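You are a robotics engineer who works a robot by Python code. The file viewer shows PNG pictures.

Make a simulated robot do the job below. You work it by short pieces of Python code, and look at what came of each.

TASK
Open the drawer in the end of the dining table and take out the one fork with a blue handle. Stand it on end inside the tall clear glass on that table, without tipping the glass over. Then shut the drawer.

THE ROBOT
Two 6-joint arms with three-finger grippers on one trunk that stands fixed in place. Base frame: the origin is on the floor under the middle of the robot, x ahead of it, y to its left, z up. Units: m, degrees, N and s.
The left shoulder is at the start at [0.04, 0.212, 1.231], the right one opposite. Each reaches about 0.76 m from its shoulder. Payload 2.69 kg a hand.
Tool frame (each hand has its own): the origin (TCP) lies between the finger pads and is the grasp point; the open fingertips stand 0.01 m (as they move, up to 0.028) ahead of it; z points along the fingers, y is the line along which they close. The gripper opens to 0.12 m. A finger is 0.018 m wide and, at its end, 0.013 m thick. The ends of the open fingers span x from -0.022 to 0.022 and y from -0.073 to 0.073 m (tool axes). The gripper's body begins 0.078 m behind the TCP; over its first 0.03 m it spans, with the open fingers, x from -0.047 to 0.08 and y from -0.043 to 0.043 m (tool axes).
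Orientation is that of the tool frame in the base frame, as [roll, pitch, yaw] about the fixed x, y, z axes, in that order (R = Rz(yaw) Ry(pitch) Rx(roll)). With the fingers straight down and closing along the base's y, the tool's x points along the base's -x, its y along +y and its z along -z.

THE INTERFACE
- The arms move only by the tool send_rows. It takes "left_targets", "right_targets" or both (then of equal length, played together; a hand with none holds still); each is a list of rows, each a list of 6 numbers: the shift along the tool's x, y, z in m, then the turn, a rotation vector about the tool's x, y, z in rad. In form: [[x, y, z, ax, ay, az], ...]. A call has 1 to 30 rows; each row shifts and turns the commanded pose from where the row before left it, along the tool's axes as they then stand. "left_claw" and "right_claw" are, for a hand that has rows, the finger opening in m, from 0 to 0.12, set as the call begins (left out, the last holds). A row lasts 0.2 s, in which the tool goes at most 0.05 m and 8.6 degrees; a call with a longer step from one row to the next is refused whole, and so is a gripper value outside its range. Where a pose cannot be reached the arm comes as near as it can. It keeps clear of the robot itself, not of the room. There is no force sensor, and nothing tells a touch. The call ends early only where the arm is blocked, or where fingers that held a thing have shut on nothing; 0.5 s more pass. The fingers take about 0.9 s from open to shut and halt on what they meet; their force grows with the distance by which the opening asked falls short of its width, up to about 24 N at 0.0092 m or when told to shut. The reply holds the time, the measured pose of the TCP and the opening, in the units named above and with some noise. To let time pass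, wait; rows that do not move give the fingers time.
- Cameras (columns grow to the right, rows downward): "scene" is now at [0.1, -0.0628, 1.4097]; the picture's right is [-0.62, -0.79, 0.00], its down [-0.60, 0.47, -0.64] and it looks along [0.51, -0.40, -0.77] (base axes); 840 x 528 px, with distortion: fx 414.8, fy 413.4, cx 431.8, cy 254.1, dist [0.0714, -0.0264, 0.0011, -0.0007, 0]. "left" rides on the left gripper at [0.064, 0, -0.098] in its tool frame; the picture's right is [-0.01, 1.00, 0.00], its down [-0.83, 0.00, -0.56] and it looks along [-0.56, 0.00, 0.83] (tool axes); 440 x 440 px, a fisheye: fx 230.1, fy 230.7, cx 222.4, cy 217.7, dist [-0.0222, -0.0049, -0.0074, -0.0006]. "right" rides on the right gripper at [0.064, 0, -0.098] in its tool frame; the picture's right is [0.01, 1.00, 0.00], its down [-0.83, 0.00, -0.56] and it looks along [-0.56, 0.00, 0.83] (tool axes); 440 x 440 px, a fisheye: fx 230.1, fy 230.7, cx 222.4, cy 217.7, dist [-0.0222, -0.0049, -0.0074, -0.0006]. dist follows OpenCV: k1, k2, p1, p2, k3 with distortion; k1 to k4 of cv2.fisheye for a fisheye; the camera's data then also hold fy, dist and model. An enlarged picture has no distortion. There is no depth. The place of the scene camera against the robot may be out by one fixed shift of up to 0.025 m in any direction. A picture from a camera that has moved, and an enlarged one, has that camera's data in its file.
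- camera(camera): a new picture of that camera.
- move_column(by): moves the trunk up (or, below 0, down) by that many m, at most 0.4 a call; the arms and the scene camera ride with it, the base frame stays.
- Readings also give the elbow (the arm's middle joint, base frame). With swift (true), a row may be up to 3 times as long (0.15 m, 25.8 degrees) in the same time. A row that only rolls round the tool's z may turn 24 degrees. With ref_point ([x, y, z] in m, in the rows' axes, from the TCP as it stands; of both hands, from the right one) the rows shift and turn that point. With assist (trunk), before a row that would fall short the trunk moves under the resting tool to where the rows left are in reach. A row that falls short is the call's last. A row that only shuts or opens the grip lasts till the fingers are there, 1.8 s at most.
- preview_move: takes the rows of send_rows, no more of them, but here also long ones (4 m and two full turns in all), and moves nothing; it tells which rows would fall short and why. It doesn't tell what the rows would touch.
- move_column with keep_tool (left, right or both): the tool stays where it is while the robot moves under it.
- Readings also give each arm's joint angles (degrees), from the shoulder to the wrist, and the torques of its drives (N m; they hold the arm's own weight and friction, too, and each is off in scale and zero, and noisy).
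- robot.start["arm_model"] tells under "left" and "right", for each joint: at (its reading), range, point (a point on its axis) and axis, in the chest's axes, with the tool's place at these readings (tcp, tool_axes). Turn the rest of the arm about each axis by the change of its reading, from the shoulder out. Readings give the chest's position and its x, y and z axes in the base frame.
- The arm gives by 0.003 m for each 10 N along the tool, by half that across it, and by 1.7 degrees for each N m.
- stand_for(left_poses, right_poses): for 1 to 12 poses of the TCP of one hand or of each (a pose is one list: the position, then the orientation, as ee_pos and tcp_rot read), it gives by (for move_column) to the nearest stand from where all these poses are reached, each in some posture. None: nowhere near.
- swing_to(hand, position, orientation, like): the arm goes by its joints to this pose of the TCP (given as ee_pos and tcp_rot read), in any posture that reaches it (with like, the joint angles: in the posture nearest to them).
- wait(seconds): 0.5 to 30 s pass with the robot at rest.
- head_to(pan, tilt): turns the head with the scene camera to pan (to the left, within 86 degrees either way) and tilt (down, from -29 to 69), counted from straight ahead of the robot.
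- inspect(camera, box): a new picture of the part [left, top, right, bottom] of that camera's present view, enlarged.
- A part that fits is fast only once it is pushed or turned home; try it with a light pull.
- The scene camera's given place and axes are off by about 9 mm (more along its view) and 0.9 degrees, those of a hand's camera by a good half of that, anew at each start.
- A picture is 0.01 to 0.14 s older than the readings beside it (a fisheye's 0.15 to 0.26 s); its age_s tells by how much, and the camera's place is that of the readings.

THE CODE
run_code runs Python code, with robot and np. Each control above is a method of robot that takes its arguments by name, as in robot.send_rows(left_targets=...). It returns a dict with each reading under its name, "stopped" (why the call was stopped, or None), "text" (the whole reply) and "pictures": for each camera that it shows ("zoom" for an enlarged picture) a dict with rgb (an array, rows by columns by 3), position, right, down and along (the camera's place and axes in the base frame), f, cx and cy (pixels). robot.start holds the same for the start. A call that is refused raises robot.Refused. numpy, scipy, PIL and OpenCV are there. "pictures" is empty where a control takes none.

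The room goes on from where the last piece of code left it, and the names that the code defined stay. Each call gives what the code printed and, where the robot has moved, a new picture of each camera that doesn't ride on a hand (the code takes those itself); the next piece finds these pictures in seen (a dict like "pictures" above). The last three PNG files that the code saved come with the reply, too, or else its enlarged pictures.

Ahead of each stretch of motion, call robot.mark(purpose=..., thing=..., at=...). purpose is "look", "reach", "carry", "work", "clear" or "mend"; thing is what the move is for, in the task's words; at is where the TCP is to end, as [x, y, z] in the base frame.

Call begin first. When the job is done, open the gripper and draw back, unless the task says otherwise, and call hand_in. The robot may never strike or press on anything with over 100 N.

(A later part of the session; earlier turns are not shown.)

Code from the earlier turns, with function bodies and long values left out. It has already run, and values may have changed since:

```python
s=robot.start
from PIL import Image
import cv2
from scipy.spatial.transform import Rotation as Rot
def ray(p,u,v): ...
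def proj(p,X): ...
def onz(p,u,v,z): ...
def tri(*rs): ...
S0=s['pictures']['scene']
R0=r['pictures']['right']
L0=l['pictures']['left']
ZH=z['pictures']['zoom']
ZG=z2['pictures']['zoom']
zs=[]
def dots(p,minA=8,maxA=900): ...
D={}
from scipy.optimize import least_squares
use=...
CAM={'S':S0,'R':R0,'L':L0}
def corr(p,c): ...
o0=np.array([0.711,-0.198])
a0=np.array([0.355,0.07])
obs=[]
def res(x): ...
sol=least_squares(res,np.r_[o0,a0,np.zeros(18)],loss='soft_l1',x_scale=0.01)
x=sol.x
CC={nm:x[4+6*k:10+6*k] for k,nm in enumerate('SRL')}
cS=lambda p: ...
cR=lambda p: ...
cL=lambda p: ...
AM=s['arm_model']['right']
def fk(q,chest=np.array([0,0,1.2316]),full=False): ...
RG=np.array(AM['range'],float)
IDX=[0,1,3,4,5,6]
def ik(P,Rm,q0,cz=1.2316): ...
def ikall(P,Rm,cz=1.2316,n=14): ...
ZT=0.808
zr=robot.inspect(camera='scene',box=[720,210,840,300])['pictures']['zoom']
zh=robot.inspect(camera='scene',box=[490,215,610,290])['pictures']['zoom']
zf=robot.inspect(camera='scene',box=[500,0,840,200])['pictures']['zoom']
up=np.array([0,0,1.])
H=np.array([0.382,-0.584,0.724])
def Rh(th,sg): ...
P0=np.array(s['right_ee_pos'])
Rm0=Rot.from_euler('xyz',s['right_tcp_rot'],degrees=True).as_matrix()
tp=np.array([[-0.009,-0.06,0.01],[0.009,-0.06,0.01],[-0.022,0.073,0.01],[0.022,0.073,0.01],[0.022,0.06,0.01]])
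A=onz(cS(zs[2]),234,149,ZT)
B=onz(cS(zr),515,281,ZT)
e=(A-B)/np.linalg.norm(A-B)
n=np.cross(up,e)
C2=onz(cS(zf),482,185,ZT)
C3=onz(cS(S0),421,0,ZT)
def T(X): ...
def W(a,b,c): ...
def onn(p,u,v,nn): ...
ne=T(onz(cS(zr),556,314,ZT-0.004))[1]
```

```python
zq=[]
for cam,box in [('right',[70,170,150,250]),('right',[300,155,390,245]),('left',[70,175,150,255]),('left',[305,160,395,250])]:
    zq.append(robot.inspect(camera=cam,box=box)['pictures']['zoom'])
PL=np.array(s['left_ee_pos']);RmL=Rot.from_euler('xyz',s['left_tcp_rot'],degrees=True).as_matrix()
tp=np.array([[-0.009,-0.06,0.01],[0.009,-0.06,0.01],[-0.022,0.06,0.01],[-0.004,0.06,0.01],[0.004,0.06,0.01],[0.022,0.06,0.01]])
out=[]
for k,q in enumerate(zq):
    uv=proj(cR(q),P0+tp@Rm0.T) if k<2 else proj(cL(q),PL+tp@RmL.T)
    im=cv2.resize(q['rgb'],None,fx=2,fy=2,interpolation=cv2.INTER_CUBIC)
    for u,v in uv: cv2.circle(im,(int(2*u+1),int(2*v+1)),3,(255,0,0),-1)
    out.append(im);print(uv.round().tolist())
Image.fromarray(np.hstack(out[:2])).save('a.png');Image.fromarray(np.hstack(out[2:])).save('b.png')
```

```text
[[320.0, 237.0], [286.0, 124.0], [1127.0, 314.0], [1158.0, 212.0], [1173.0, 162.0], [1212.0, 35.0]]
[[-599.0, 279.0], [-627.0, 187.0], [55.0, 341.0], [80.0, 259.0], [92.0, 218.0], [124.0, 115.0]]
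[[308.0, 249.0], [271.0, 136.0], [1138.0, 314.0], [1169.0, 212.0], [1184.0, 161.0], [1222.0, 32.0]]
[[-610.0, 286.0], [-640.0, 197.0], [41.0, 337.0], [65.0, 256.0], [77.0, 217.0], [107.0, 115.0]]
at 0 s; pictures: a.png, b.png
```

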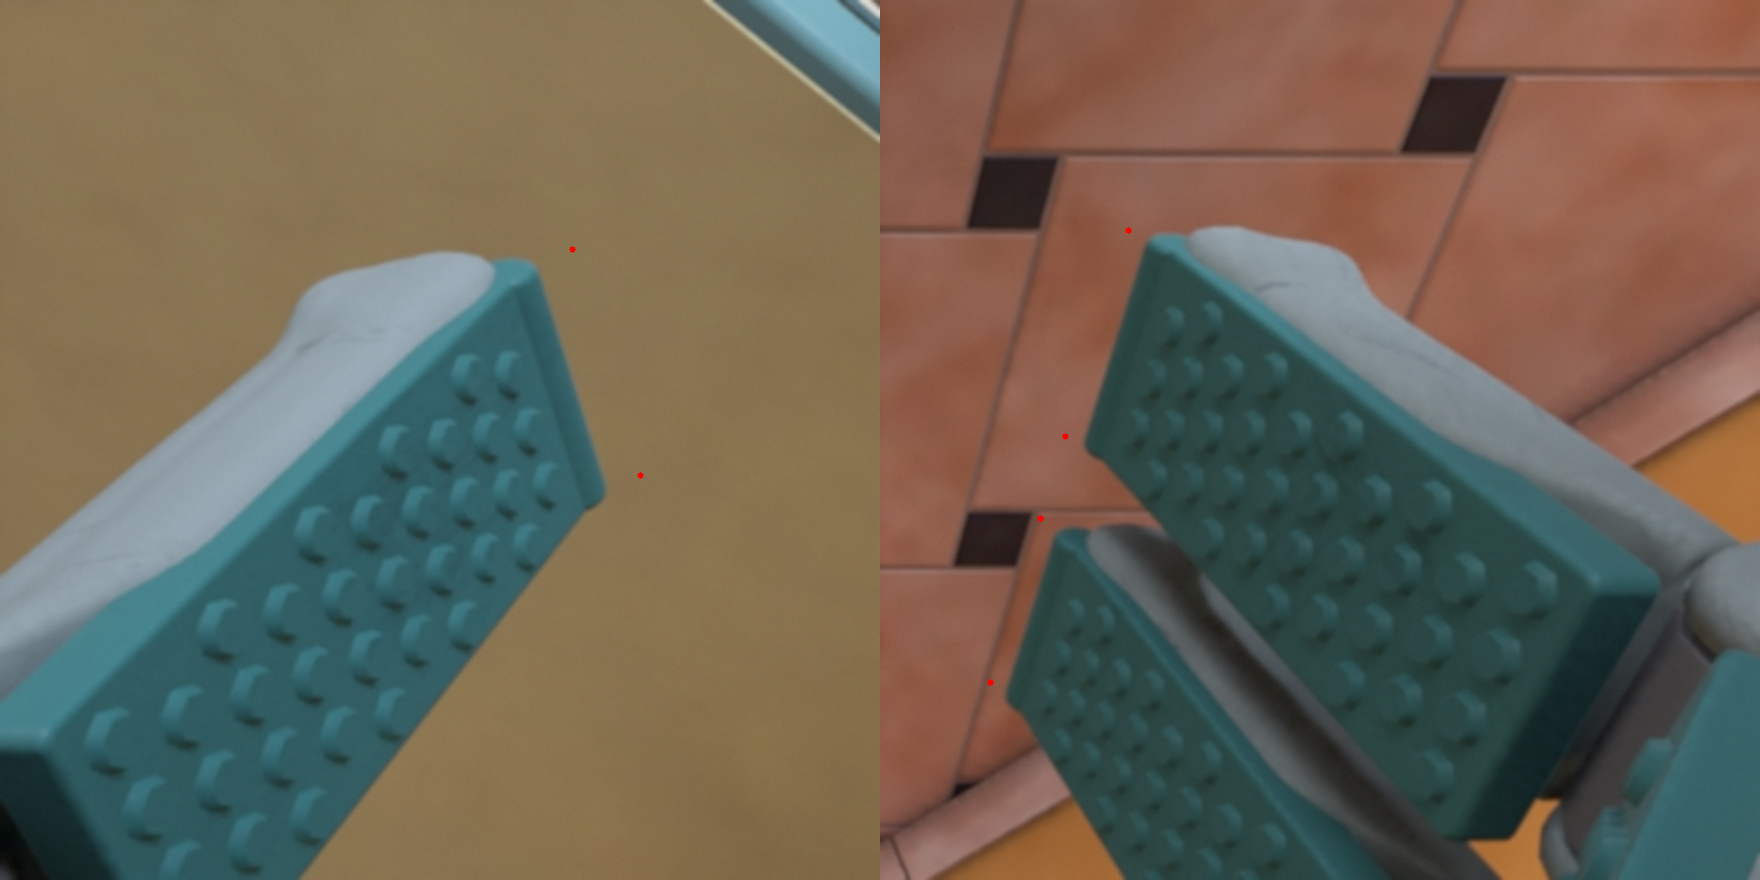

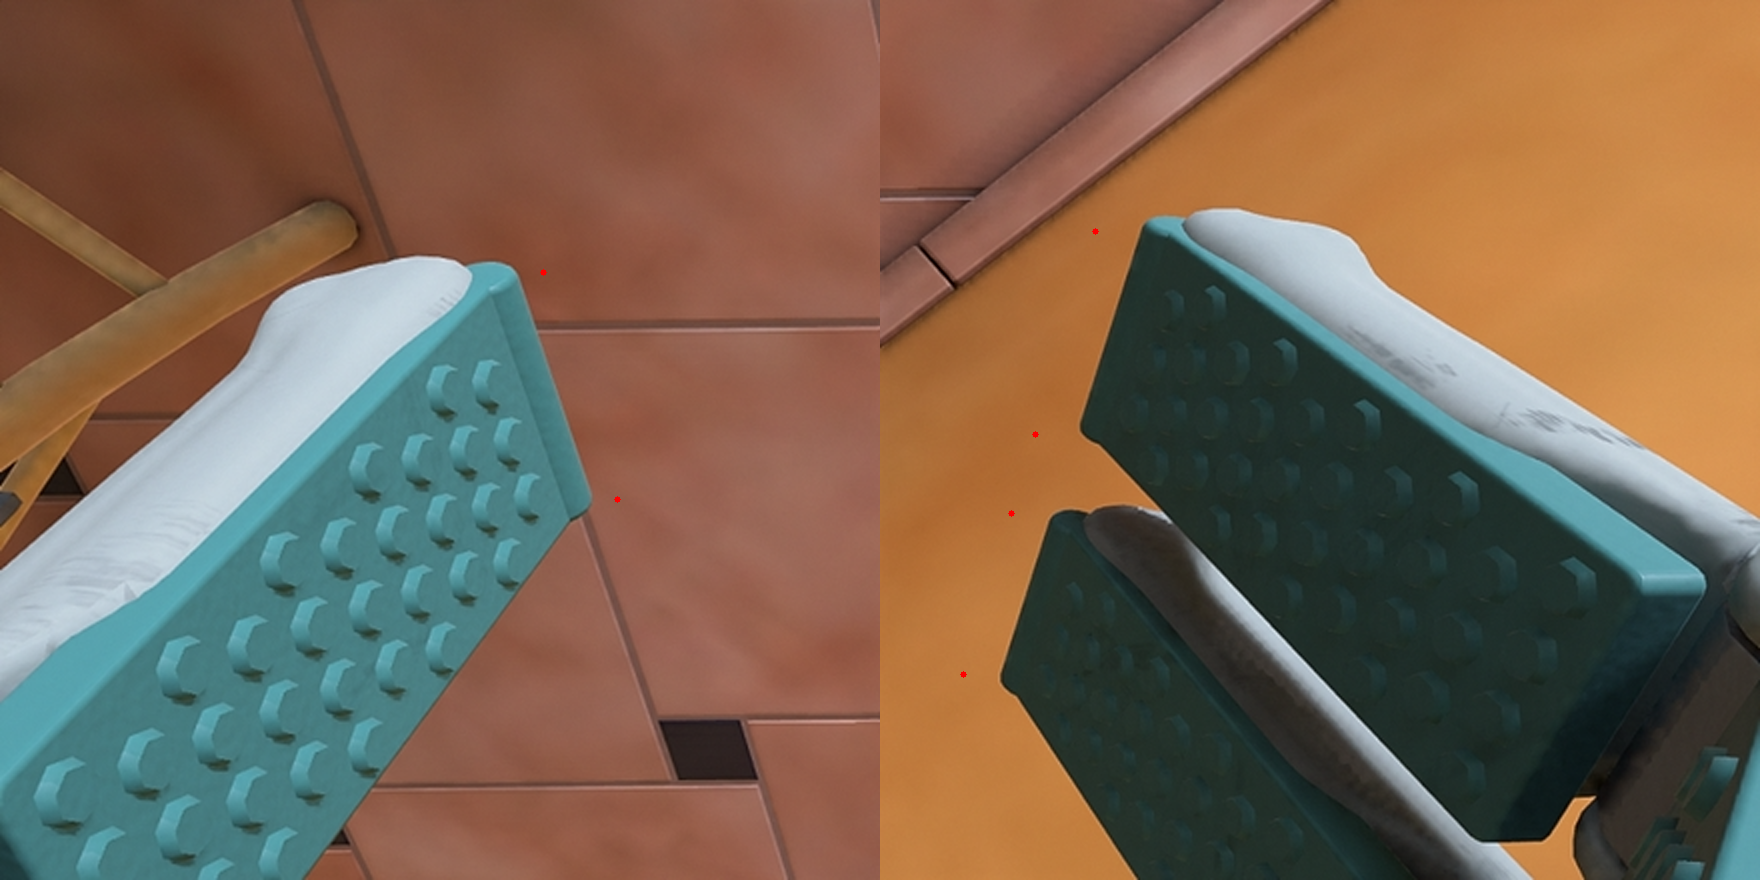

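```python
fobs=[('R',zq[0],0,(603,492)),('R',zq[0],1,(533,264)),('R',zq[1],2,(1007-880,700)),('R',zq[1],3,(1056-880,533)),('R',zq[1],4,(1086-880,448)),('R',zq[1],5,(1150-880,238)),
('L',zq[2],0,(591,502)),('L',zq[2],1,(513,267)),('L',zq[3],2,(1001-880,682)),('L',zq[3],3,(1051-880,513)),('L',zq[3],4,(1081-880,429)),('L',zq[3],5,(1146-880,219))]
fobs=[(a,b,c,((d[0]-.5)/2,(d[1]-.5)/2)) for a,b,c,d in fobs]+[('S',zf,0,(354,298)),('S',zf,1,(395,317)),('S',zf,5,(220,460))]
ties=[((zs[2],234,149),(zs[1],355,177)),((ZG,426,146),(zs[1],134,288)),((ZH,334,276),(zs[0],313,276)),((ZH,502,291),(zs[0],191,176))]
def res2(x):
    rr=list(res(x[:22]));c={nm:x[4+6*k:10+6*k] for k,nm in enumerate('SRL')}
    for nm,p,i,uv in fobs:
        t=tp[i]+[0,np.sign(tp[i][1])*x[22],x[23]]
        X=PL+RmL@t if nm=='L' else P0+Rm0@t
        rr+=list((proj(corr(p,c[nm]),X)[0]-uv)/3)
    for (p,u,v),(p2,u2,v2) in ties:
        o1,d1=ray(corr(p,c['S']),u,v);o2,d2=ray(corr(p2,c['R']),u2,v2);m=np.cross(d1,d2);rr.append((o1-o2)@m/np.linalg.norm(m)/0.002)
    rr+=[x[22]/0.001,x[23]/0.001]
    return np.array(rr)
sol2=least_squares(res2,np.r_[x[:22],0,0],loss='soft_l1',x_scale=0.01)
x2=sol2.x;CC={nm:x2[4+6*k:10+6*k] for k,nm in enumerate('SRL')}
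for nm in CC: print(nm,CC[nm][:3],np.degrees(CC[nm][3:]))
print(x2[22:],np.sqrt(np.mean(res(x2[:22])[:-18]**2))*0.3,res2(x2)[-36:].round(1))
print('inner corner L',tri(ray(cS(zs[2]),234,149),ray(cR(zs[1]),355,177)))
print('corner R',tri(ray(cS(S0),803,262),ray(cR(R0),(953-880)/2,134/2)))
print('glass base',tri(ray(cS(ZG),433,342),ray(cR(zs[1]),145,170)))
print('glass top',tri(ray(cS(ZG),426,146),ray(cR(zs[1]),134,288)))
h1=tri(ray(cS(ZH),334,276),ray(cR(zs[0]),313,276));h2=tri(ray(cS(ZH),502,291),ray(cR(zs[0]),191,176));print(h1,h2,T(h1[0]),T(h2[0]))
A=onz(cS(zs[2]),234,149,ZT);B=onz(cS(zr),515,281,ZT)
e=(A-B)/np.linalg.norm(A-B);n=np.cross(up,e);print(e,n,np.degrees(np.arctan2(e[1],e[0])))
for zz in(0.70,0.71,0.72,0.73): print(zz,T(onz(cS(zh),400,332,zz)),T(onz(cR(zs[0]),254,225,zz)))
for zz in(0.79,0.80,0.81): print(zz,T(onz(cS(zh),400,150,zz)),T(onz(cR(zs[0]),200,244,zz)))
```

```text
S [-0.0037 -0.0001  0.0305] [-0.6723  0.081  -0.2271]
R [0.001  0.0007 0.001 ] [-0.4127 -0.1664 -0.1108]
L [-0.0013 -0.0017  0.0052] [-0.0042  0.224   0.1472]
[ 0.0003 -0.0005] 0.15516239945384178 [ 0.3  0.2 -0.3 -0.4 -0.4 -0.   0.3 -0.  -0.3  0.3  0.3  0.1  0.2 -0.1  0.  -0.4 -0.3 -0.3  0.2  0.2 -0.4  0.3  0.  -0.   0.1 -1.1  0.1 -0.5 -0.8  0.5 -1.5
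 -1.4  0.9 -0.8  0.3 -0.5]
inner corner L (array([ 0.6693, -0.2897,  0.8057]), [0.0015, 0.0015])
corner R (array([ 0.0866, -0.8391,  0.8233]), [0.0007, 0.0007])
glass base (array([ 0.6597, -0.4471,  0.8067]), [0.0034, 0.0034])
glass top (array([ 0.6571, -0.4469,  0.9167]), [0.0014, 0.0014])
(array([ 0.4216, -0.5469,  0.7228]), [0.0009, 0.0009]) (array([ 0.3497, -0.6167,  0.7274]), [0.0008, 0.0008]) [-0.0896 -0.6847  0.7228] [-0.1898 -0.683   0.7274]
[0.705  0.7092 0.    ] [-0.7092  0.705   0.    ] 45.16727809101066
0.7 [-0.1456 -0.7012  0.7   ] [-0.1425 -0.6937  0.7   ]
0.71 [-0.143  -0.6929  0.71  ] [-0.1424 -0.6891  0.71  ]
0.72 [-0.1404 -0.6847  0.72  ] [-0.1422 -0.6844  0.72  ]
0.73 [-0.1378 -0.6764  0.73  ] [-0.1421 -0.6798  0.73  ]
0.79 [-0.1258 -0.6917  0.79  ] [-0.1578 -0.6851  0.79  ]
0.8 [-0.1232 -0.6823  0.8   ] [-0.1573 -0.6798  0.8   ]
0.81 [-0.1206 -0.673   0.81  ] [-0.1568 -0.6744  0.81  ]
at 0 s; pictures: none, as the robot has not moved
```

```python
from scipy.spatial.transform import Slerp
ang=np.radians(45.1);e=np.array([np.cos(ang),np.sin(ang),0]);n=np.cross(up,e)
cmd={'P':np.array([0.2742,-0.4018,1.1643]),'R':np.diag([-1.,1,-1])};last=s
def pose(rd): return np.array(rd['right_ee_pos']),Rot.from_euler('xyz',rd['right_tcp_rot'],degrees=True).as_matrix()
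def path(wps,start=None,vmax=0.04,wmax=7.5,blend=0.04,ramp=2,endramp=None):
    """rounded polyline through wps with eased speed"""
    st=start or (cmd['P'],cmd['R']);wps=[st]+list(wps)
    Ps=np.array([w[0] for w in wps]);Rs=Rot.from_matrix([w[1] for w in wps])
    L=[max(np.linalg.norm(Ps[i+1]-Ps[i])/vmax,np.degrees((Rs[i].inv()*Rs[i+1]).magnitude())/wmax,1e-3) for i in range(len(wps)-1)]
    t=np.r_[0,np.cumsum(L)];sl=Slerp(t,Rs);tot=t[-1]
    er=ramp if endramp is None else endramp
    N=1
    while True:
        k=np.arange(N);v=np.minimum(1,np.minimum((k+1)/(ramp+1),(N-k)/(er+1)))
        if v.sum()>=tot-1e-9:break
        N+=1
    ts=np.minimum(np.cumsum(v)/v.sum()*tot,tot);out=[]
    for u in ts:
        h=min(blend/vmax,u,tot-u);uu=np.clip(u+np.linspace(-h,h,15),0,tot)
        out.append((np.array([np.interp(uu,t,Ps[:,j]).mean() for j in range(3)]),sl(uu).mean().as_matrix()))
    return out
def rows(ps,start=None):
    P,Rm=start or (cmd['P'],cmd['R']);out=[]
    for p,q in ps:
        out.append([float(v) for v in np.r_[Rm.T@(p-P),Rot.from_matrix(Rm.T@q).as_rotvec()]]);P,Rm=p,q
    return out
def show(rd):
    P,Rm=pose(rd)
    print('stopped',rd['stopped'],'| t',rd['clock'],'| T',T(P),'err mm',(T(P-cmd['P'])*1000).round(1),'deg',np.degrees(Rot.from_matrix(cmd['R'].T@Rm).as_rotvec()).round(2),'| grip',rd['right_grip_width'],'\n  q',rd['right_joint angles'],'tau',rd['right_joint torques'],'chest',rd['chest position'])
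def go(ps,claw=None):
    global last
    kw={} if claw is None else {'right_claw':claw}
    last=robot.send_rows(right_targets=rows(ps),**kw)
    cmd['P'],cmd['R']=ps[-1];show(last)
    if last['stopped']: print(last['text'])
    return last
def sim(ps,q=None,cz=None,every=2):
    q=np.array(last['right_joint angles']) if q is None else q;cz=cz or last['chest position'][2]
    for i,(p,Rm) in enumerate(ps):
        q,er=ik(p,Rm,q,cz)
        if i%every==0 or i==len(ps)-1 or er>2e-3:
            pts=fk(q,np.array([0,0,cz]),True)[2];print(i,T(p).round(3),q.round(),round(er,4),'elb',T(pts[3]).round(2),'wr',T(pts[5]).round(2))
    return q
H=W(-0.141,-0.684,0.722);RH=Rh(22,-1)
pre=H-RH[:,2]*0.085
ps=path([(pre,RH)],start=(cmd['P']-0.1*up,cmd['R']))
q=sim(ps,cz=1.1316)
q=sim(path([(H,RH),(H+0.32*n,RH)],start=(pre,RH),blend=0),q,cz=1.1316)
```

```text
0 [-0.093 -0.482  1.055] [ 10. 119.   0. 116. 118. -87.  22.] 0.0 elb [-0.3  -0.36  1.27] wr [-0.09 -0.47  1.28]
2 [-0.1   -0.501  1.008] [ 12. 104.   0. 126.  96. -93.  27.] 0.0 elb [-0.31 -0.39  1.21] wr [-0.08 -0.46  1.22]
3 [-0.105 -0.513  0.98 ] [  14.   90.    0.  131.   81. -105.   26.] 0.0157 elb [-0.31 -0.4   1.14] wr [-0.08 -0.45  1.19]
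4 [-0.109 -0.524  0.951] [   5.   90.    0.  134.   69. -101.   27.] 0.0418 elb [-0.31 -0.4   1.13] wr [-0.07 -0.44  1.15]
5 [-0.114 -0.536  0.923] [ -6.  90.   0. 137.  55. -96.  28.] 0.0537 elb [-0.31 -0.4   1.13] wr [-0.07 -0.43  1.11]
6 [-0.118 -0.547  0.895] [-18.  90.   0. 137.  40. -91.  31.] 0.0484 elb [-0.31 -0.4   1.12] wr [-0.08 -0.42  1.07]
7 [-0.123 -0.559  0.867] [-30.  90.   0. 136.  25. -86.  34.] 0.0231 elb [-0.31 -0.4   1.12] wr [-0.09 -0.41  1.02]
8 [-0.127 -0.57   0.839] [-31.  73.   0. 132.   7. -84.  19.] 0.0 elb [-0.33 -0.36  1.05] wr [-0.11 -0.4   0.98]
10 [-0.136 -0.594  0.782] [-30.  49.   0. 116. -22. -65.   2.] 0.0 elb [-0.33 -0.28  0.95] wr [-0.13 -0.4   0.89]
12 [-0.141 -0.605  0.754] [-28.  41.   0. 105. -37. -52.   4.] 0.0 elb [-0.31 -0.26  0.92] wr [-0.14 -0.4   0.84]
0 [-0.141 -0.617  0.749] [-26.  41.   0. 102. -37. -50.   4.] 0.0 elb [-0.31 -0.26  0.92] wr [-0.14 -0.41  0.83]
2 [-0.141 -0.673  0.726] [-13.  39.   0.  83. -37. -38.   2.] 0.0 elb [-0.27 -0.29  0.9 ] wr [-0.14 -0.47  0.81]
4 [-0.141 -0.622  0.722] [-22.  37.   0.  94. -42. -44.   5.] 0.0 elb [-0.29 -0.26  0.9 ] wr [-0.14 -0.42  0.8 ]
6 [-0.141 -0.548  0.722] [-33.  31.   0. 106. -50. -50.   7.] 0.0 elb [-0.31 -0.2   0.91] wr [-0.14 -0.34  0.8 ]
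8 [-0.141 -0.474  0.722] [-42.  21.   0. 114. -61. -50.   8.] 0.0 elb [-0.31 -0.14  0.91] wr [-0.14 -0.27  0.8 ]
10 [-0.141 -0.401  0.722] [-51.   7.   0. 117. -77. -45.  12.] 0.0 elb [-0.29 -0.06  0.93] wr [-0.14 -0.2   0.8 ]
12 [-0.141 -0.364  0.722] [-55.   0.   0. 117. -88. -41.  18.] 0.0 elb [-0.28 -0.02  0.94] wr [-0.14 -0.16  0.8 ]
at 0 s; pictures: none, as the robot has not moved
```

```python
q0=np.array(s['right_joint angles'])
for cz in (1.1316,):
  for pre in (H-RH[:,2]*0.085,H+n*0.10+up*0.025):
    q1,er=ik(pre,RH,[-28,41,0,105,-37,-52,4],cz);print(q1.round(1),er)
    for t in np.linspace(0,1,11):
        p,Rm,pts=fk(q0+(q1-q0)*t,np.array([0,0,cz]),True)
        print(round(t,1),T(p).round(3),'tip',T(p+0.028*Rm[:,2]).round(3),'z',T(Rm[:,2]).round(2),'x',T(Rm[:,0]).round(2),'elb',T(pts[3]).round(2))
def eul(Rm): return [float(v) for v in Rot.from_matrix(Rm).as_euler('xyz',degrees=True)]
Rd=np.stack([n,np.cross(-up,n),-up],1)
print(robot.stand_for(right_poses=[[*map(float,H),*eul(RH)],[*map(float,H+0.28*n),*eul(RH)],[*map(float,W(-0.28,-0.60,0.69)),*eul(Rd)],[*map(float,W(0.0,-0.60,0.69)),*eul(Rd)]])['text'])
```

```text
[-27.8  41.4   0.  104.9 -36.9 -52.1   3.9] 3.238043277158187e-14
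0.0 [-0.091 -0.478  1.064] tip [-0.091 -0.478  1.036] z [ 0. -0. -1.] x [-0.71  0.71 -0.  ] elb [-0.3  -0.36  1.28]
0.1 [-0.093 -0.53   1.025] tip [-0.093 -0.534  0.998] z [ 0.   -0.14 -0.99] x [-0.74  0.66 -0.09] elb [-0.3  -0.38  1.25]
0.2 [-0.095 -0.575  0.987] tip [-0.095 -0.582  0.96 ] z [ 0.01 -0.27 -0.96] x [-0.78  0.61 -0.18] elb [-0.31 -0.4   1.21]
0.3 [-0.098 -0.612  0.949] tip [-0.098 -0.623  0.924] z [ 0.01 -0.4  -0.92] x [-0.81  0.54 -0.24] elb [-0.31 -0.4   1.16]
0.4 [-0.103 -0.641  0.914] tip [-0.102 -0.655  0.889] z [ 0.01 -0.51 -0.86] x [-0.84  0.47 -0.29] elb [-0.31 -0.4   1.12]
0.5 [-0.109 -0.659  0.88 ] tip [-0.108 -0.677  0.858] z [ 0.01 -0.62 -0.79] x [-0.87  0.39 -0.31] elb [-0.31 -0.4   1.08]
0.6 [-0.116 -0.668  0.848] tip [-0.116 -0.688  0.829] z [ 0.   -0.71 -0.71] x [-0.9   0.31 -0.31] elb [-0.31 -0.38  1.04]
0.7 [-0.125 -0.666  0.82 ] tip [-0.125 -0.688  0.803] z [-0.01 -0.78 -0.62] x [-0.94  0.23 -0.27] elb [-0.32 -0.36  1.01]
0.8 [-0.132 -0.655  0.795] tip [-0.133 -0.679  0.78 ] z [-0.01 -0.84 -0.53] x [-0.97  0.15 -0.21] elb [-0.32 -0.33  0.97]
0.9 [-0.138 -0.634  0.773] tip [-0.138 -0.659  0.76 ] z [-0.01 -0.89 -0.45] x [-0.99  0.07 -0.12] elb [-0.32 -0.3   0.95]
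1.0 [-0.141 -0.605  0.754] tip [-0.141 -0.631  0.743] z [-0.   -0.93 -0.37] x [-1. -0. -0.] elb [-0.31 -0.26  0.92]
[-30.3  38.5   0.  106.9 -40.5 -52.7   4.6] 2.0838096250834186e-14
0.0 [-0.091 -0.478  1.064] tip [-0.091 -0.478  1.036] z [ 0. -0. -1.] x [-0.71  0.71 -0.  ] elb [-0.3  -0.36  1.28]
0.1 [-0.093 -0.529  1.023] tip [-0.093 -0.533  0.995] z [-0.   -0.14 -0.99] x [-0.74  0.66 -0.09] elb [-0.3  -0.38  1.24]
0.2 [-0.095 -0.574  0.982] tip [-0.095 -0.581  0.955] z [ 0.   -0.27 -0.96] x [-0.78  0.6  -0.17] elb [-0.31 -0.4   1.2 ]
0.3 [-0.098 -0.609  0.942] tip [-0.098 -0.62   0.916] z [ 0.01 -0.39 -0.92] x [-0.81  0.54 -0.24] elb [-0.31 -0.4   1.16]
0.4 [-0.102 -0.636  0.904] tip [-0.102 -0.65   0.88 ] z [ 0.01 -0.51 -0.86] x [-0.84  0.46 -0.28] elb [-0.31 -0.4   1.12]
0.5 [-0.108 -0.652  0.869] tip [-0.108 -0.669  0.846] z [ 0.01 -0.61 -0.79] x [-0.87  0.38 -0.3 ] elb [-0.31 -0.39  1.07]
0.6 [-0.115 -0.658  0.836] tip [-0.115 -0.678  0.816] z [ 0.   -0.7  -0.71] x [-0.91  0.3  -0.3 ] elb [-0.32 -0.38  1.03]
0.7 [-0.123 -0.654  0.808] tip [-0.123 -0.676  0.79 ] z [-0.   -0.78 -0.63] x [-0.94  0.22 -0.27] elb [-0.32 -0.35  1.  ]
0.8 [-0.131 -0.639  0.784] tip [-0.132 -0.663  0.769] z [-0.01 -0.84 -0.54] x [-0.97  0.14 -0.21] elb [-0.32 -0.32  0.97]
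0.9 [-0.138 -0.616  0.763] tip [-0.138 -0.641  0.751] z [-0.01 -0.89 -0.45] x [-0.99  0.07 -0.12] elb [-0.32 -0.28  0.94]
1.0 [-0.141 -0.584  0.747] tip [-0.141 -0.61   0.737] z [-0.   -0.93 -0.37] x [-1. -0. -0.] elb [-0.32 -0.24  0.92]
by: -0.1
at 0 s; pictures: scene
```

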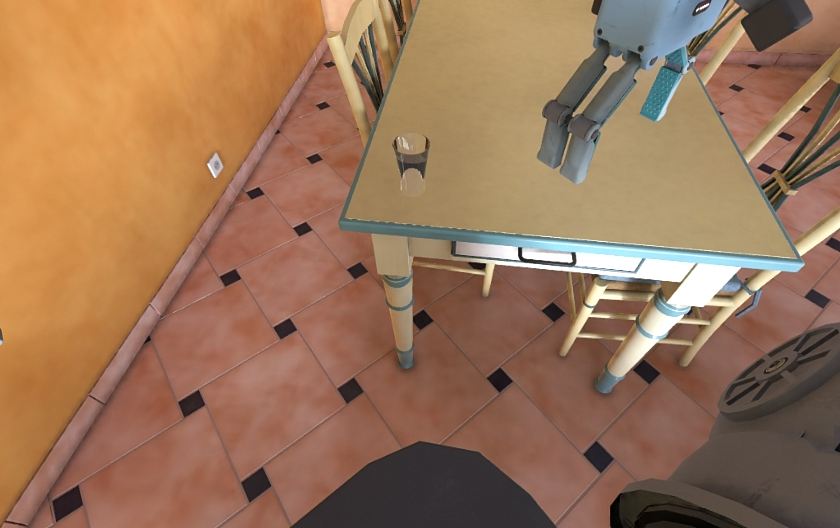

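```python
fl=lambda v:[float(a) for a in v]
robot.mark(purpose='reach',thing='drawer handle',at=fl(H))
p1=W(-0.141,-0.545,0.765)
q1,er=ik(p1,RH,[-28,41,0,105,-37,-52,4],1.1316)
last=robot.swing_to(hand='right',position=fl(p1+0.1*up),orientation=eul(RH),like=fl(q1))
cmd['P'],cmd['R']=p1+0.1*up,RH;show(last)
assert not last['stopped'] and np.linalg.norm(pose(last)[0]-cmd['P'])<0.01
last=robot.move_column(by=-0.1);cmd['P']=p1;show(last)
assert not last['stopped'] and np.linalg.norm(pose(last)[0]-cmd['P'])<0.01
go(path([(W(-0.141,-0.610,0.738),RH)],vmax=0.016,ramp=1),claw=0.04)
def snap(name='h.png',pts=None,k=2):
    p=robot.camera(camera='right')['pictures']['right']
    im=cv2.resize(p['rgb'],None,fx=k,fy=k,interpolation=cv2.INTER_CUBIC)
    if pts is not None:
        for u,v in proj(cR(p),pts): cv2.circle(im,(int(k*u+k/2),int(k*v+k/2)),3,(255,0,0),-1)
    Image.fromarray(im).save(name);return p
def zoom(cam,box,name,pts=None):
    p=robot.inspect(camera=cam,box=box)['pictures']['zoom'];k=1 if cam=='scene' else 2
    im=cv2.resize(p['rgb'],None,fx=k,fy=k,interpolation=cv2.INTER_CUBIC)
    if pts is not None:
        for u,v in proj({'scene':cS,'right':cR,'left':cL}[cam](p),pts): cv2.circle(im,(int(k*u+k/2),int(k*v+k/2)),2,(255,0,0),-1)
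    Image.fromarray(im).save(name);return p
R1=snap(pts=[H,H+0.05*e,H-0.05*e])
```

```text
stopped None | t 2.9 | T [-0.1412 -0.5461  0.8645] err mm [-0.2 -1.1 -0.5] deg [ 0.1  -0.32 -0.02] | grip 0.1199 
  q [-37.5, 38.4, 0.0, 117.3, -42.3, -58.6, 4.5] tau [1.68, 6.28, -0.27, 3.74, -1.05, 0.03, -0.05] chest [-0.0004, -0.0001, 1.2316]
stopped None | t 4.7 | T [-0.142  -0.5451  0.7671] err mm [-1.  -0.1  2.1] deg [ 0.1  -0.32 -0.02] | grip 0.1199 
  q [-37.5, 38.2, 0.0, 117.4, -42.6, -58.7, 4.5] tau [1.53, 5.84, -0.34, 3.4, -1.13, 0.06, -0.07] chest [-0.0007, -0.0016, 1.1311]
stopped None | t 6.3 | T [-0.1401 -0.6113  0.7406] err mm [ 0.9 -1.3  2.6] deg [ 0.3  -0.26  0.11] | grip 0.0401 
  q [-25.8, 39.1, 0.0, 100.4, -39.6, -48.5, 4.7] tau [2.87, 8.31, -0.13, 3.33, -0.88, 0.01, -0.09] chest [-0.0005, -0.0016, 1.1312]
at 6 s; pictures: scene, h.png
```

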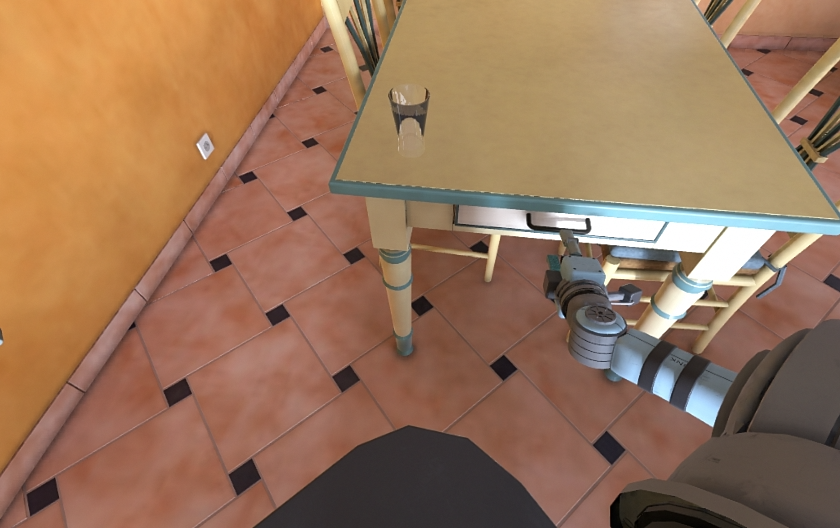

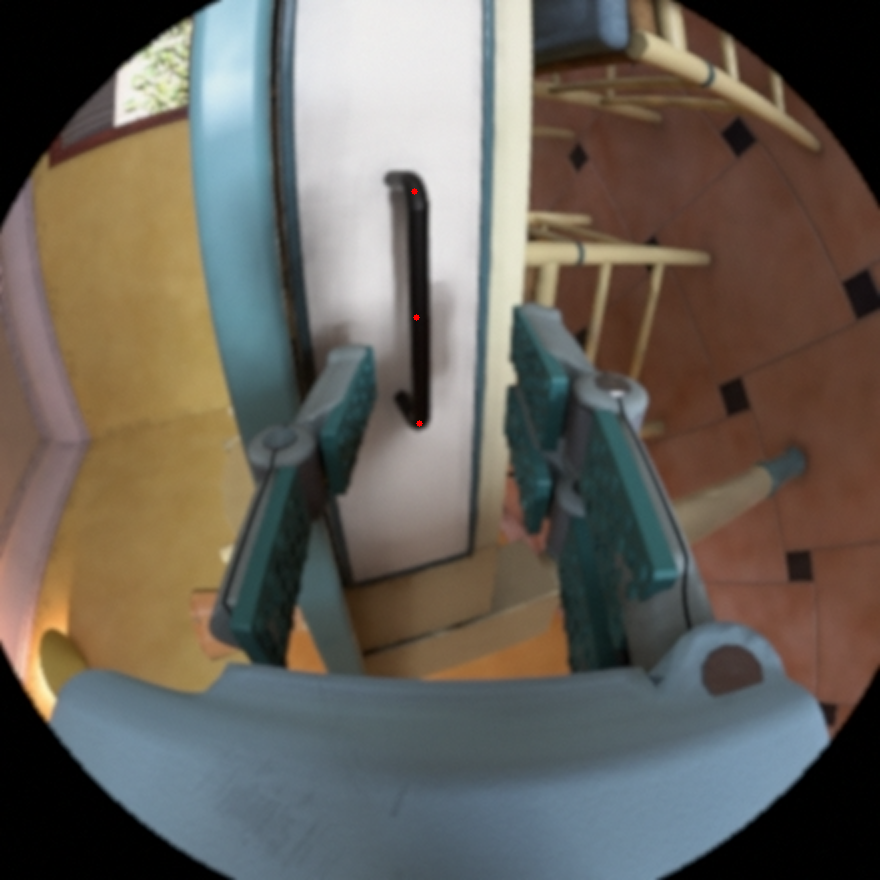

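```python
zA=zoom('right',[140,70,290,220],'a.png')
zB=zoom('scene',[505,195,625,270],'b.png')
zG2=zoom('scene',[350,75,470,165],'c.png')
```

```text
at 6 s; pictures: a.png, b.png, c.png
```

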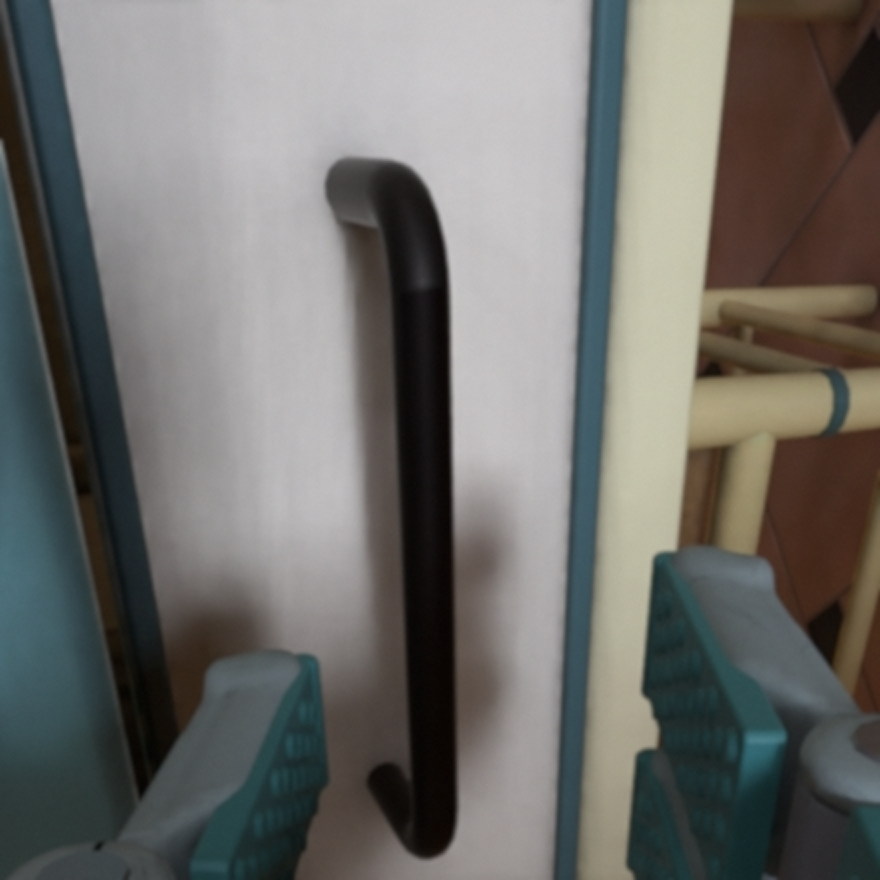

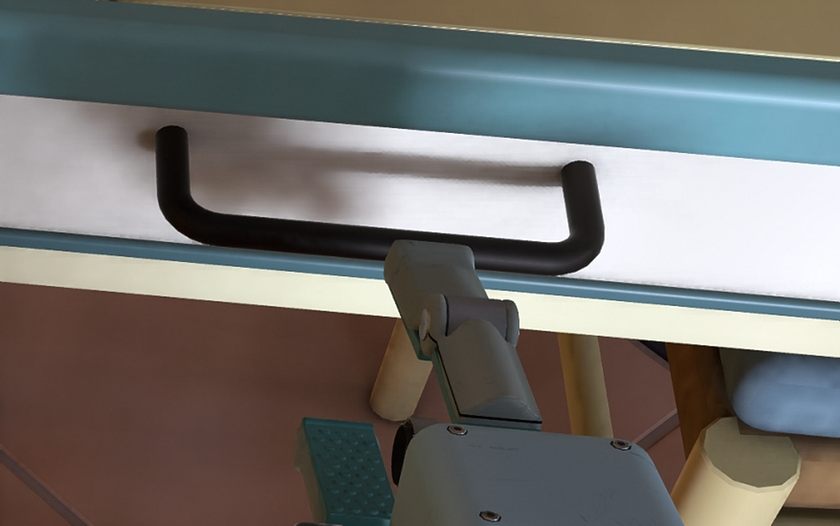

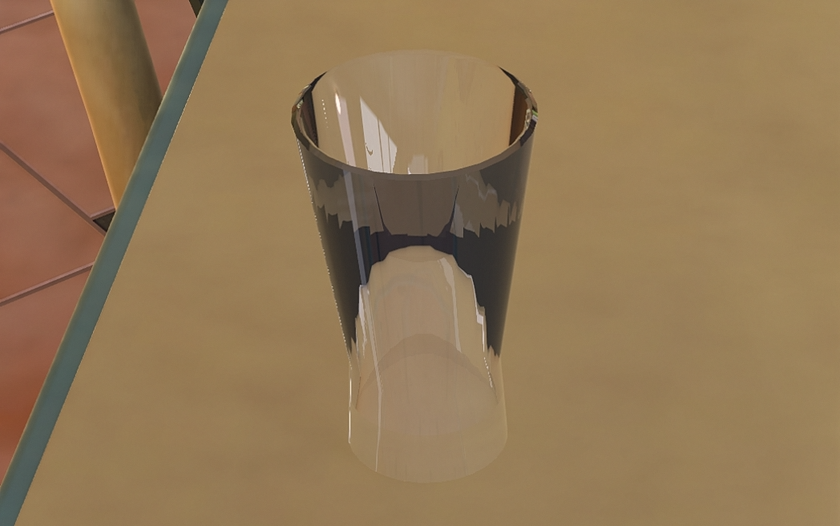

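```python
def tri2(*rs):
    # lines parallel to e: intersect in the (n,z) plane
    A=np.zeros((2,2));b=np.zeros(2)
    for o,d in rs:
        o=T(o)[1:];d=T(d)[1:];d=d/np.linalg.norm(d);M=np.eye(2)-np.outer(d,d);A+=M;b+=M@o
    return np.linalg.solve(A,b)
hr=lambda p,u,v:ray(cR(p),(u-.5)/2,(v-.5)/2)
sr=lambda p,u,v:ray(cS(p),u,v)
X,er=tri(hr(zA,351,190),sr(zB,578,170));print('root R',T(X),er)
X,er=tri(hr(zA,386,779),sr(zB,171,134));print('root L',T(X),er)
print('bar',tri2(hr(zA,428,560),sr(zB,360,241)))
print('lower edge',tri2(hr(zA,75,470),sr(zB,400,126)))
print('drawer bottom',tri2(hr(zA,685,500),sr(zB,300,308)))
X,er=tri(sr(zG2,414,115),sr(ZG,426,146),ray(cR(zs[1]),134,288));print('rim',X,T(X),er)
Hg=W(-0.141,-0.680,0.722)
print(robot.preview_move(right_targets=rows(path([(Hg,RH),(Hg+0.3*n,RH)],blend=0)))['text'])
```

```text
root R [-0.1948 -0.7174  0.7206] [0.0008, 0.0008]
root L [-0.0859 -0.7179  0.7201] [0.0006, 0.0006]
bar [-0.6849  0.7197]
lower edge [-0.6759  0.7713]
drawer bottom [-0.7267  0.6462]
rim [ 0.6586 -0.4475  0.9142] [ 0.148  -0.7824  0.9142] [0.0019, 0.0007, 0.0024]
every row is in reach
at 6 s; pictures: scene
```

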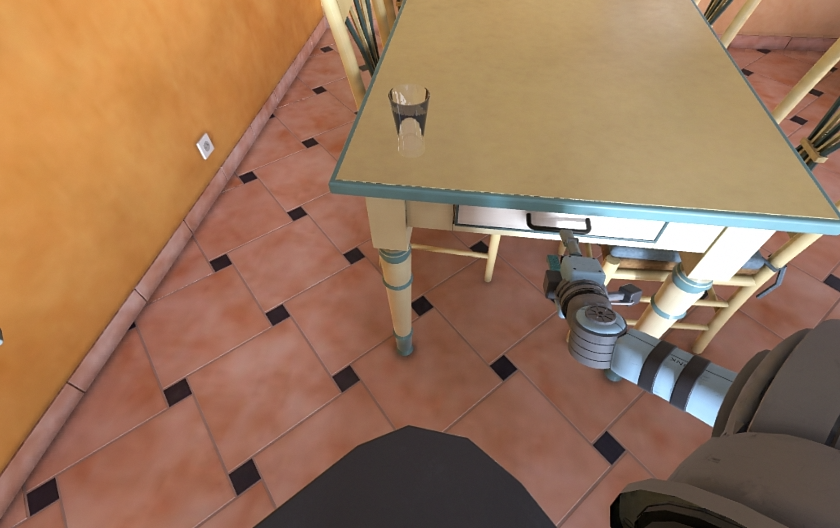

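```python
Hg=W(-0.1412,-0.675,0.7218)
robot.mark(purpose='reach',thing='drawer handle',at=fl(Hg))
go(path([(Hg,RH)],vmax=0.02,ramp=1,endramp=2),claw=0.03)
assert not last['stopped'] and np.linalg.norm(pose(last)[0]-cmd['P'])<0.005
go([(Hg,RH)],claw=0.0)
R2=snap()
```

```text
stopped None | t 7.6 | T [-0.1414 -0.6753  0.7231] err mm [-0.2 -0.3  1.3] deg [ 0.3 -0.3  0.2] | grip 0.0301 
  q [-12.8, 38.9, 0.0, 82.2, -38.4, -37.0, 3.0] tau [4.12, 9.92, -0.36, 3.46, -0.75, -0.01, -0.11] chest [-0.0005, -0.0016, 1.1312]
stopped None | t 8.8 | T [-0.1419 -0.676   0.7235] err mm [-0.7 -1.   1.7] deg [ 0.2  -0.28 -0.11] | grip 0.0084 
  q [-12.8, 38.8, 0.0, 82.1, -38.4, -36.9, 2.8] tau [5.94, 10.48, -0.29, 3.69, -1.03, -0.01, -0.01] chest [-0.0003, -0.0017, 1.1312]
at 9 s; pictures: scene, h.png
```

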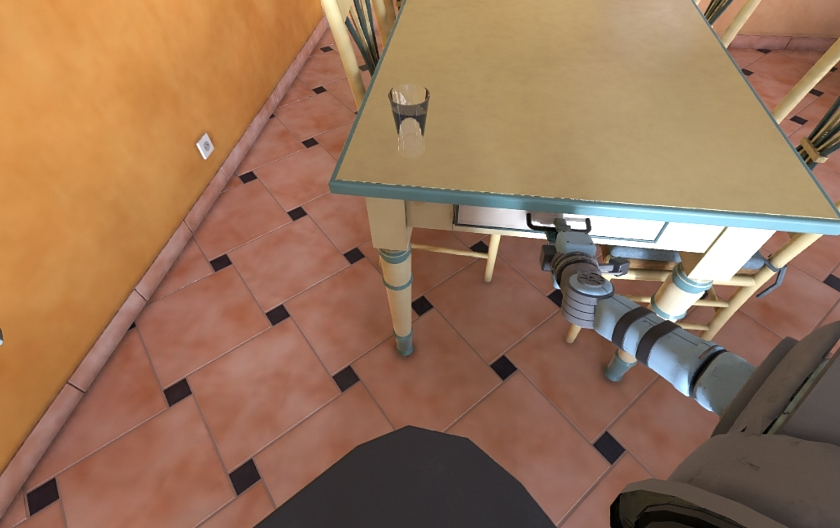

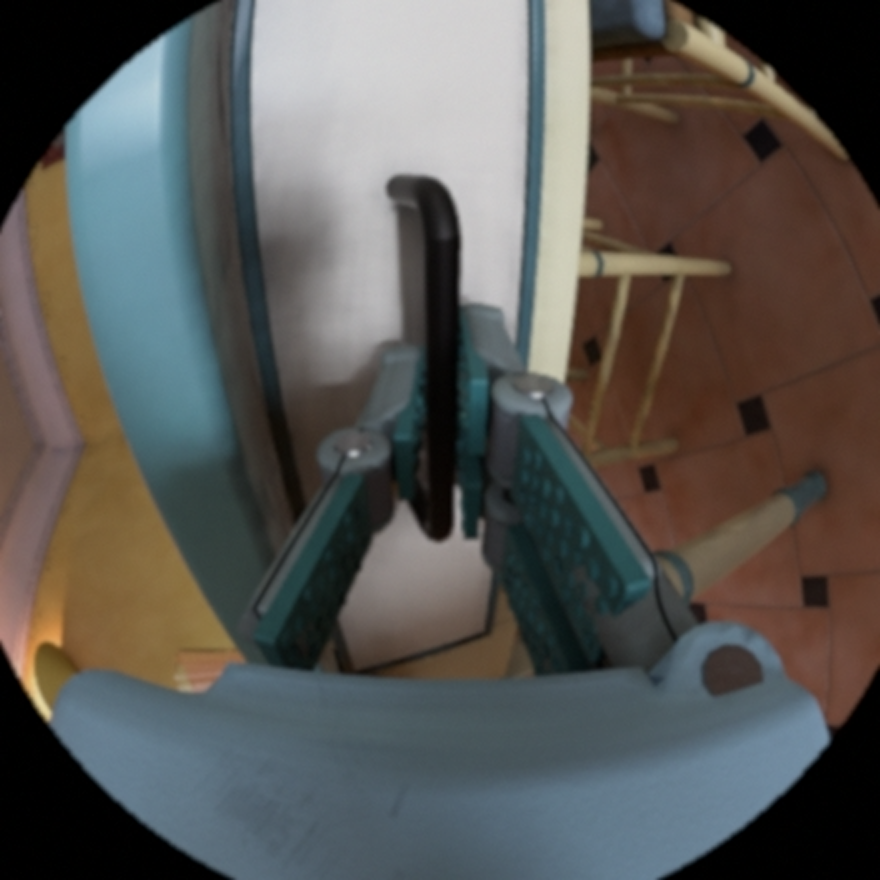

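```python
robot.mark(purpose='work',thing='drawer',at=fl(Hg+0.22*n))
go(path([(Hg+0.22*n,RH)],vmax=0.02,ramp=3,endramp=3))
R3=snap()
zC=zoom('scene',[420,180,740,380],'a.png')
```

```text
stopped None | t 11.9 | T [-0.1407 -0.4572  0.7223] err mm [ 0.5 -2.2  0.5] deg [ 0.2  -0.15 -0.17] | grip 0.0084 
  q [-44.5, 17.7, 0.0, 115.1, -65.1, -48.9, 8.4] tau [-1.98, 4.17, -0.26, 4.89, -1.1, -0.81, 0.04] chest [0.0014, -0.0008, 1.131]
at 12 s; pictures: scene, h.png, a.png
```

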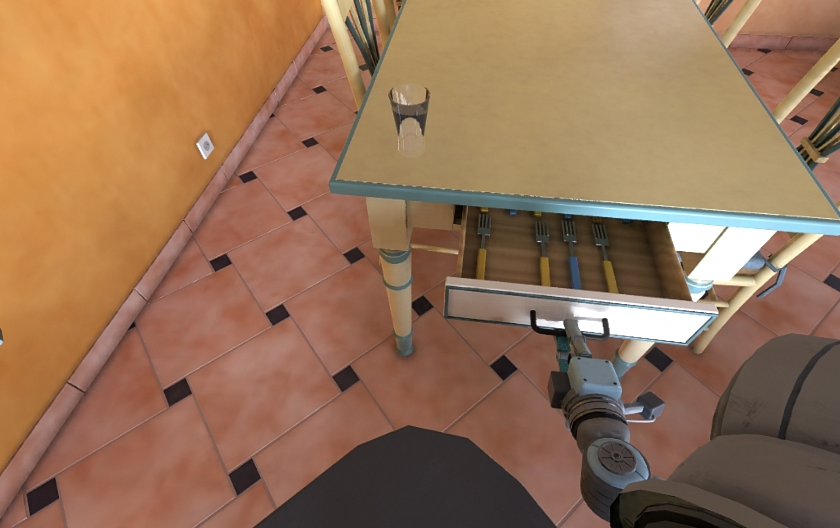

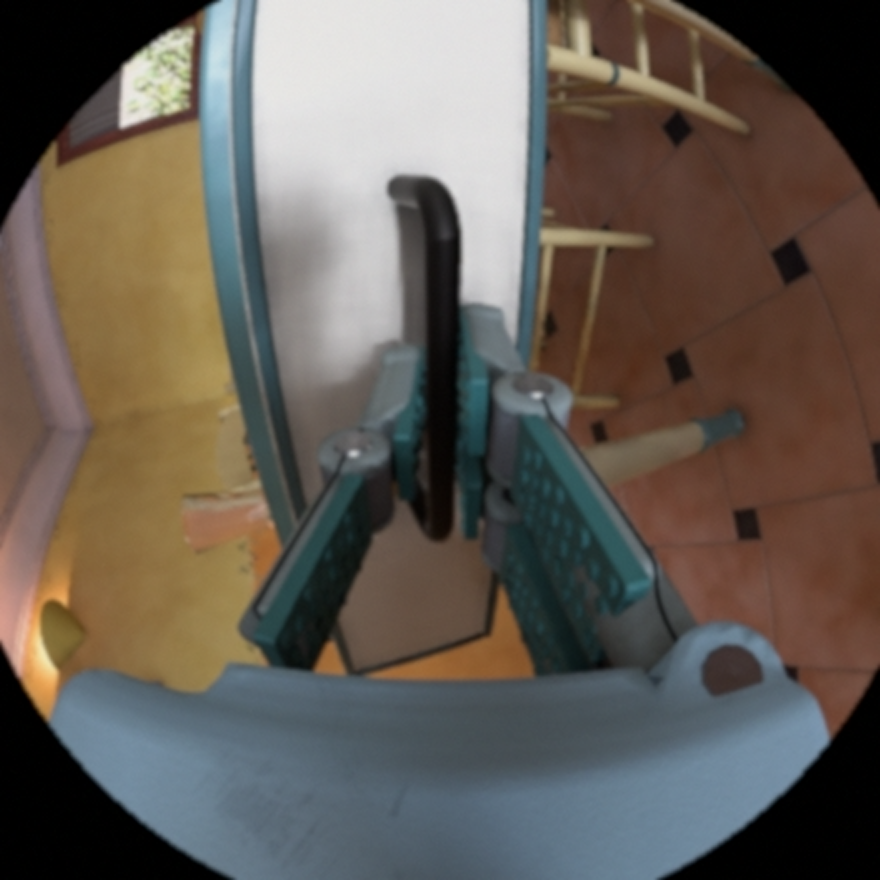

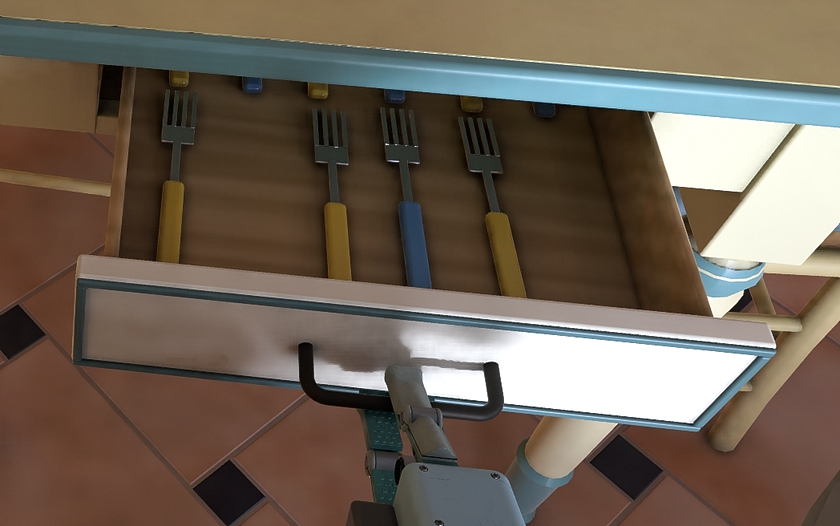

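```python
zD=zoom('scene',[515,208,645,302],'a.png')
zE=zoom('scene',[610,210,740,350],'b.png')
zF=zoom('scene',[425,195,535,325],'c.png')
for zz in(0.67,0.68,0.69,0.70):
    print(zz,'tip',T(onz(cS(zC),397,109,zz)),'neck',T(onz(cS(zC),410,203,zz)),'hid',T(onz(cS(zC),419,286,zz)),'floor corner',T(onz(cS(zC),612,200,zz)))
nf=-0.7176+0.219
for uv in [(77,277),(775,351),(73,364),(697,431)]: print(T(onn(cS(zC),*uv,nf)))
zt=T(onn(cS(zC),77,277,nf))[2]
print(T(onz(cS(zC),420,288,zt)))
```

```text
0.67 tip [-0.1752 -0.759   0.67  ] neck [-0.1765 -0.6639  0.67  ] hid [-0.1759 -0.5902  0.67  ] floor corner [-0.3234 -0.685   0.67  ]
0.68 tip [-0.1718 -0.7489  0.68  ] neck [-0.1731 -0.6554  0.68  ] hid [-0.1725 -0.5828  0.68  ] floor corner [-0.3176 -0.6761  0.68  ]
0.69 tip [-0.1685 -0.7388  0.69  ] neck [-0.1698 -0.6468  0.69  ] hid [-0.1691 -0.5754  0.69  ] floor corner [-0.3118 -0.6672  0.69  ]
0.7 tip [-0.1651 -0.7287  0.7   ] neck [-0.1664 -0.6382  0.7   ] hid [-0.1658 -0.5681  0.7   ] floor corner [-0.3061 -0.6583  0.7   ]
[ 0.0534 -0.4986  0.77  ]
[-0.3346 -0.4986  0.7669]
[ 0.0531 -0.4986  0.6726]
[-0.3357 -0.4986  0.6724]
[-0.1425 -0.5151  0.77  ]
at 12 s; pictures: a.png, b.png, c.png
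```

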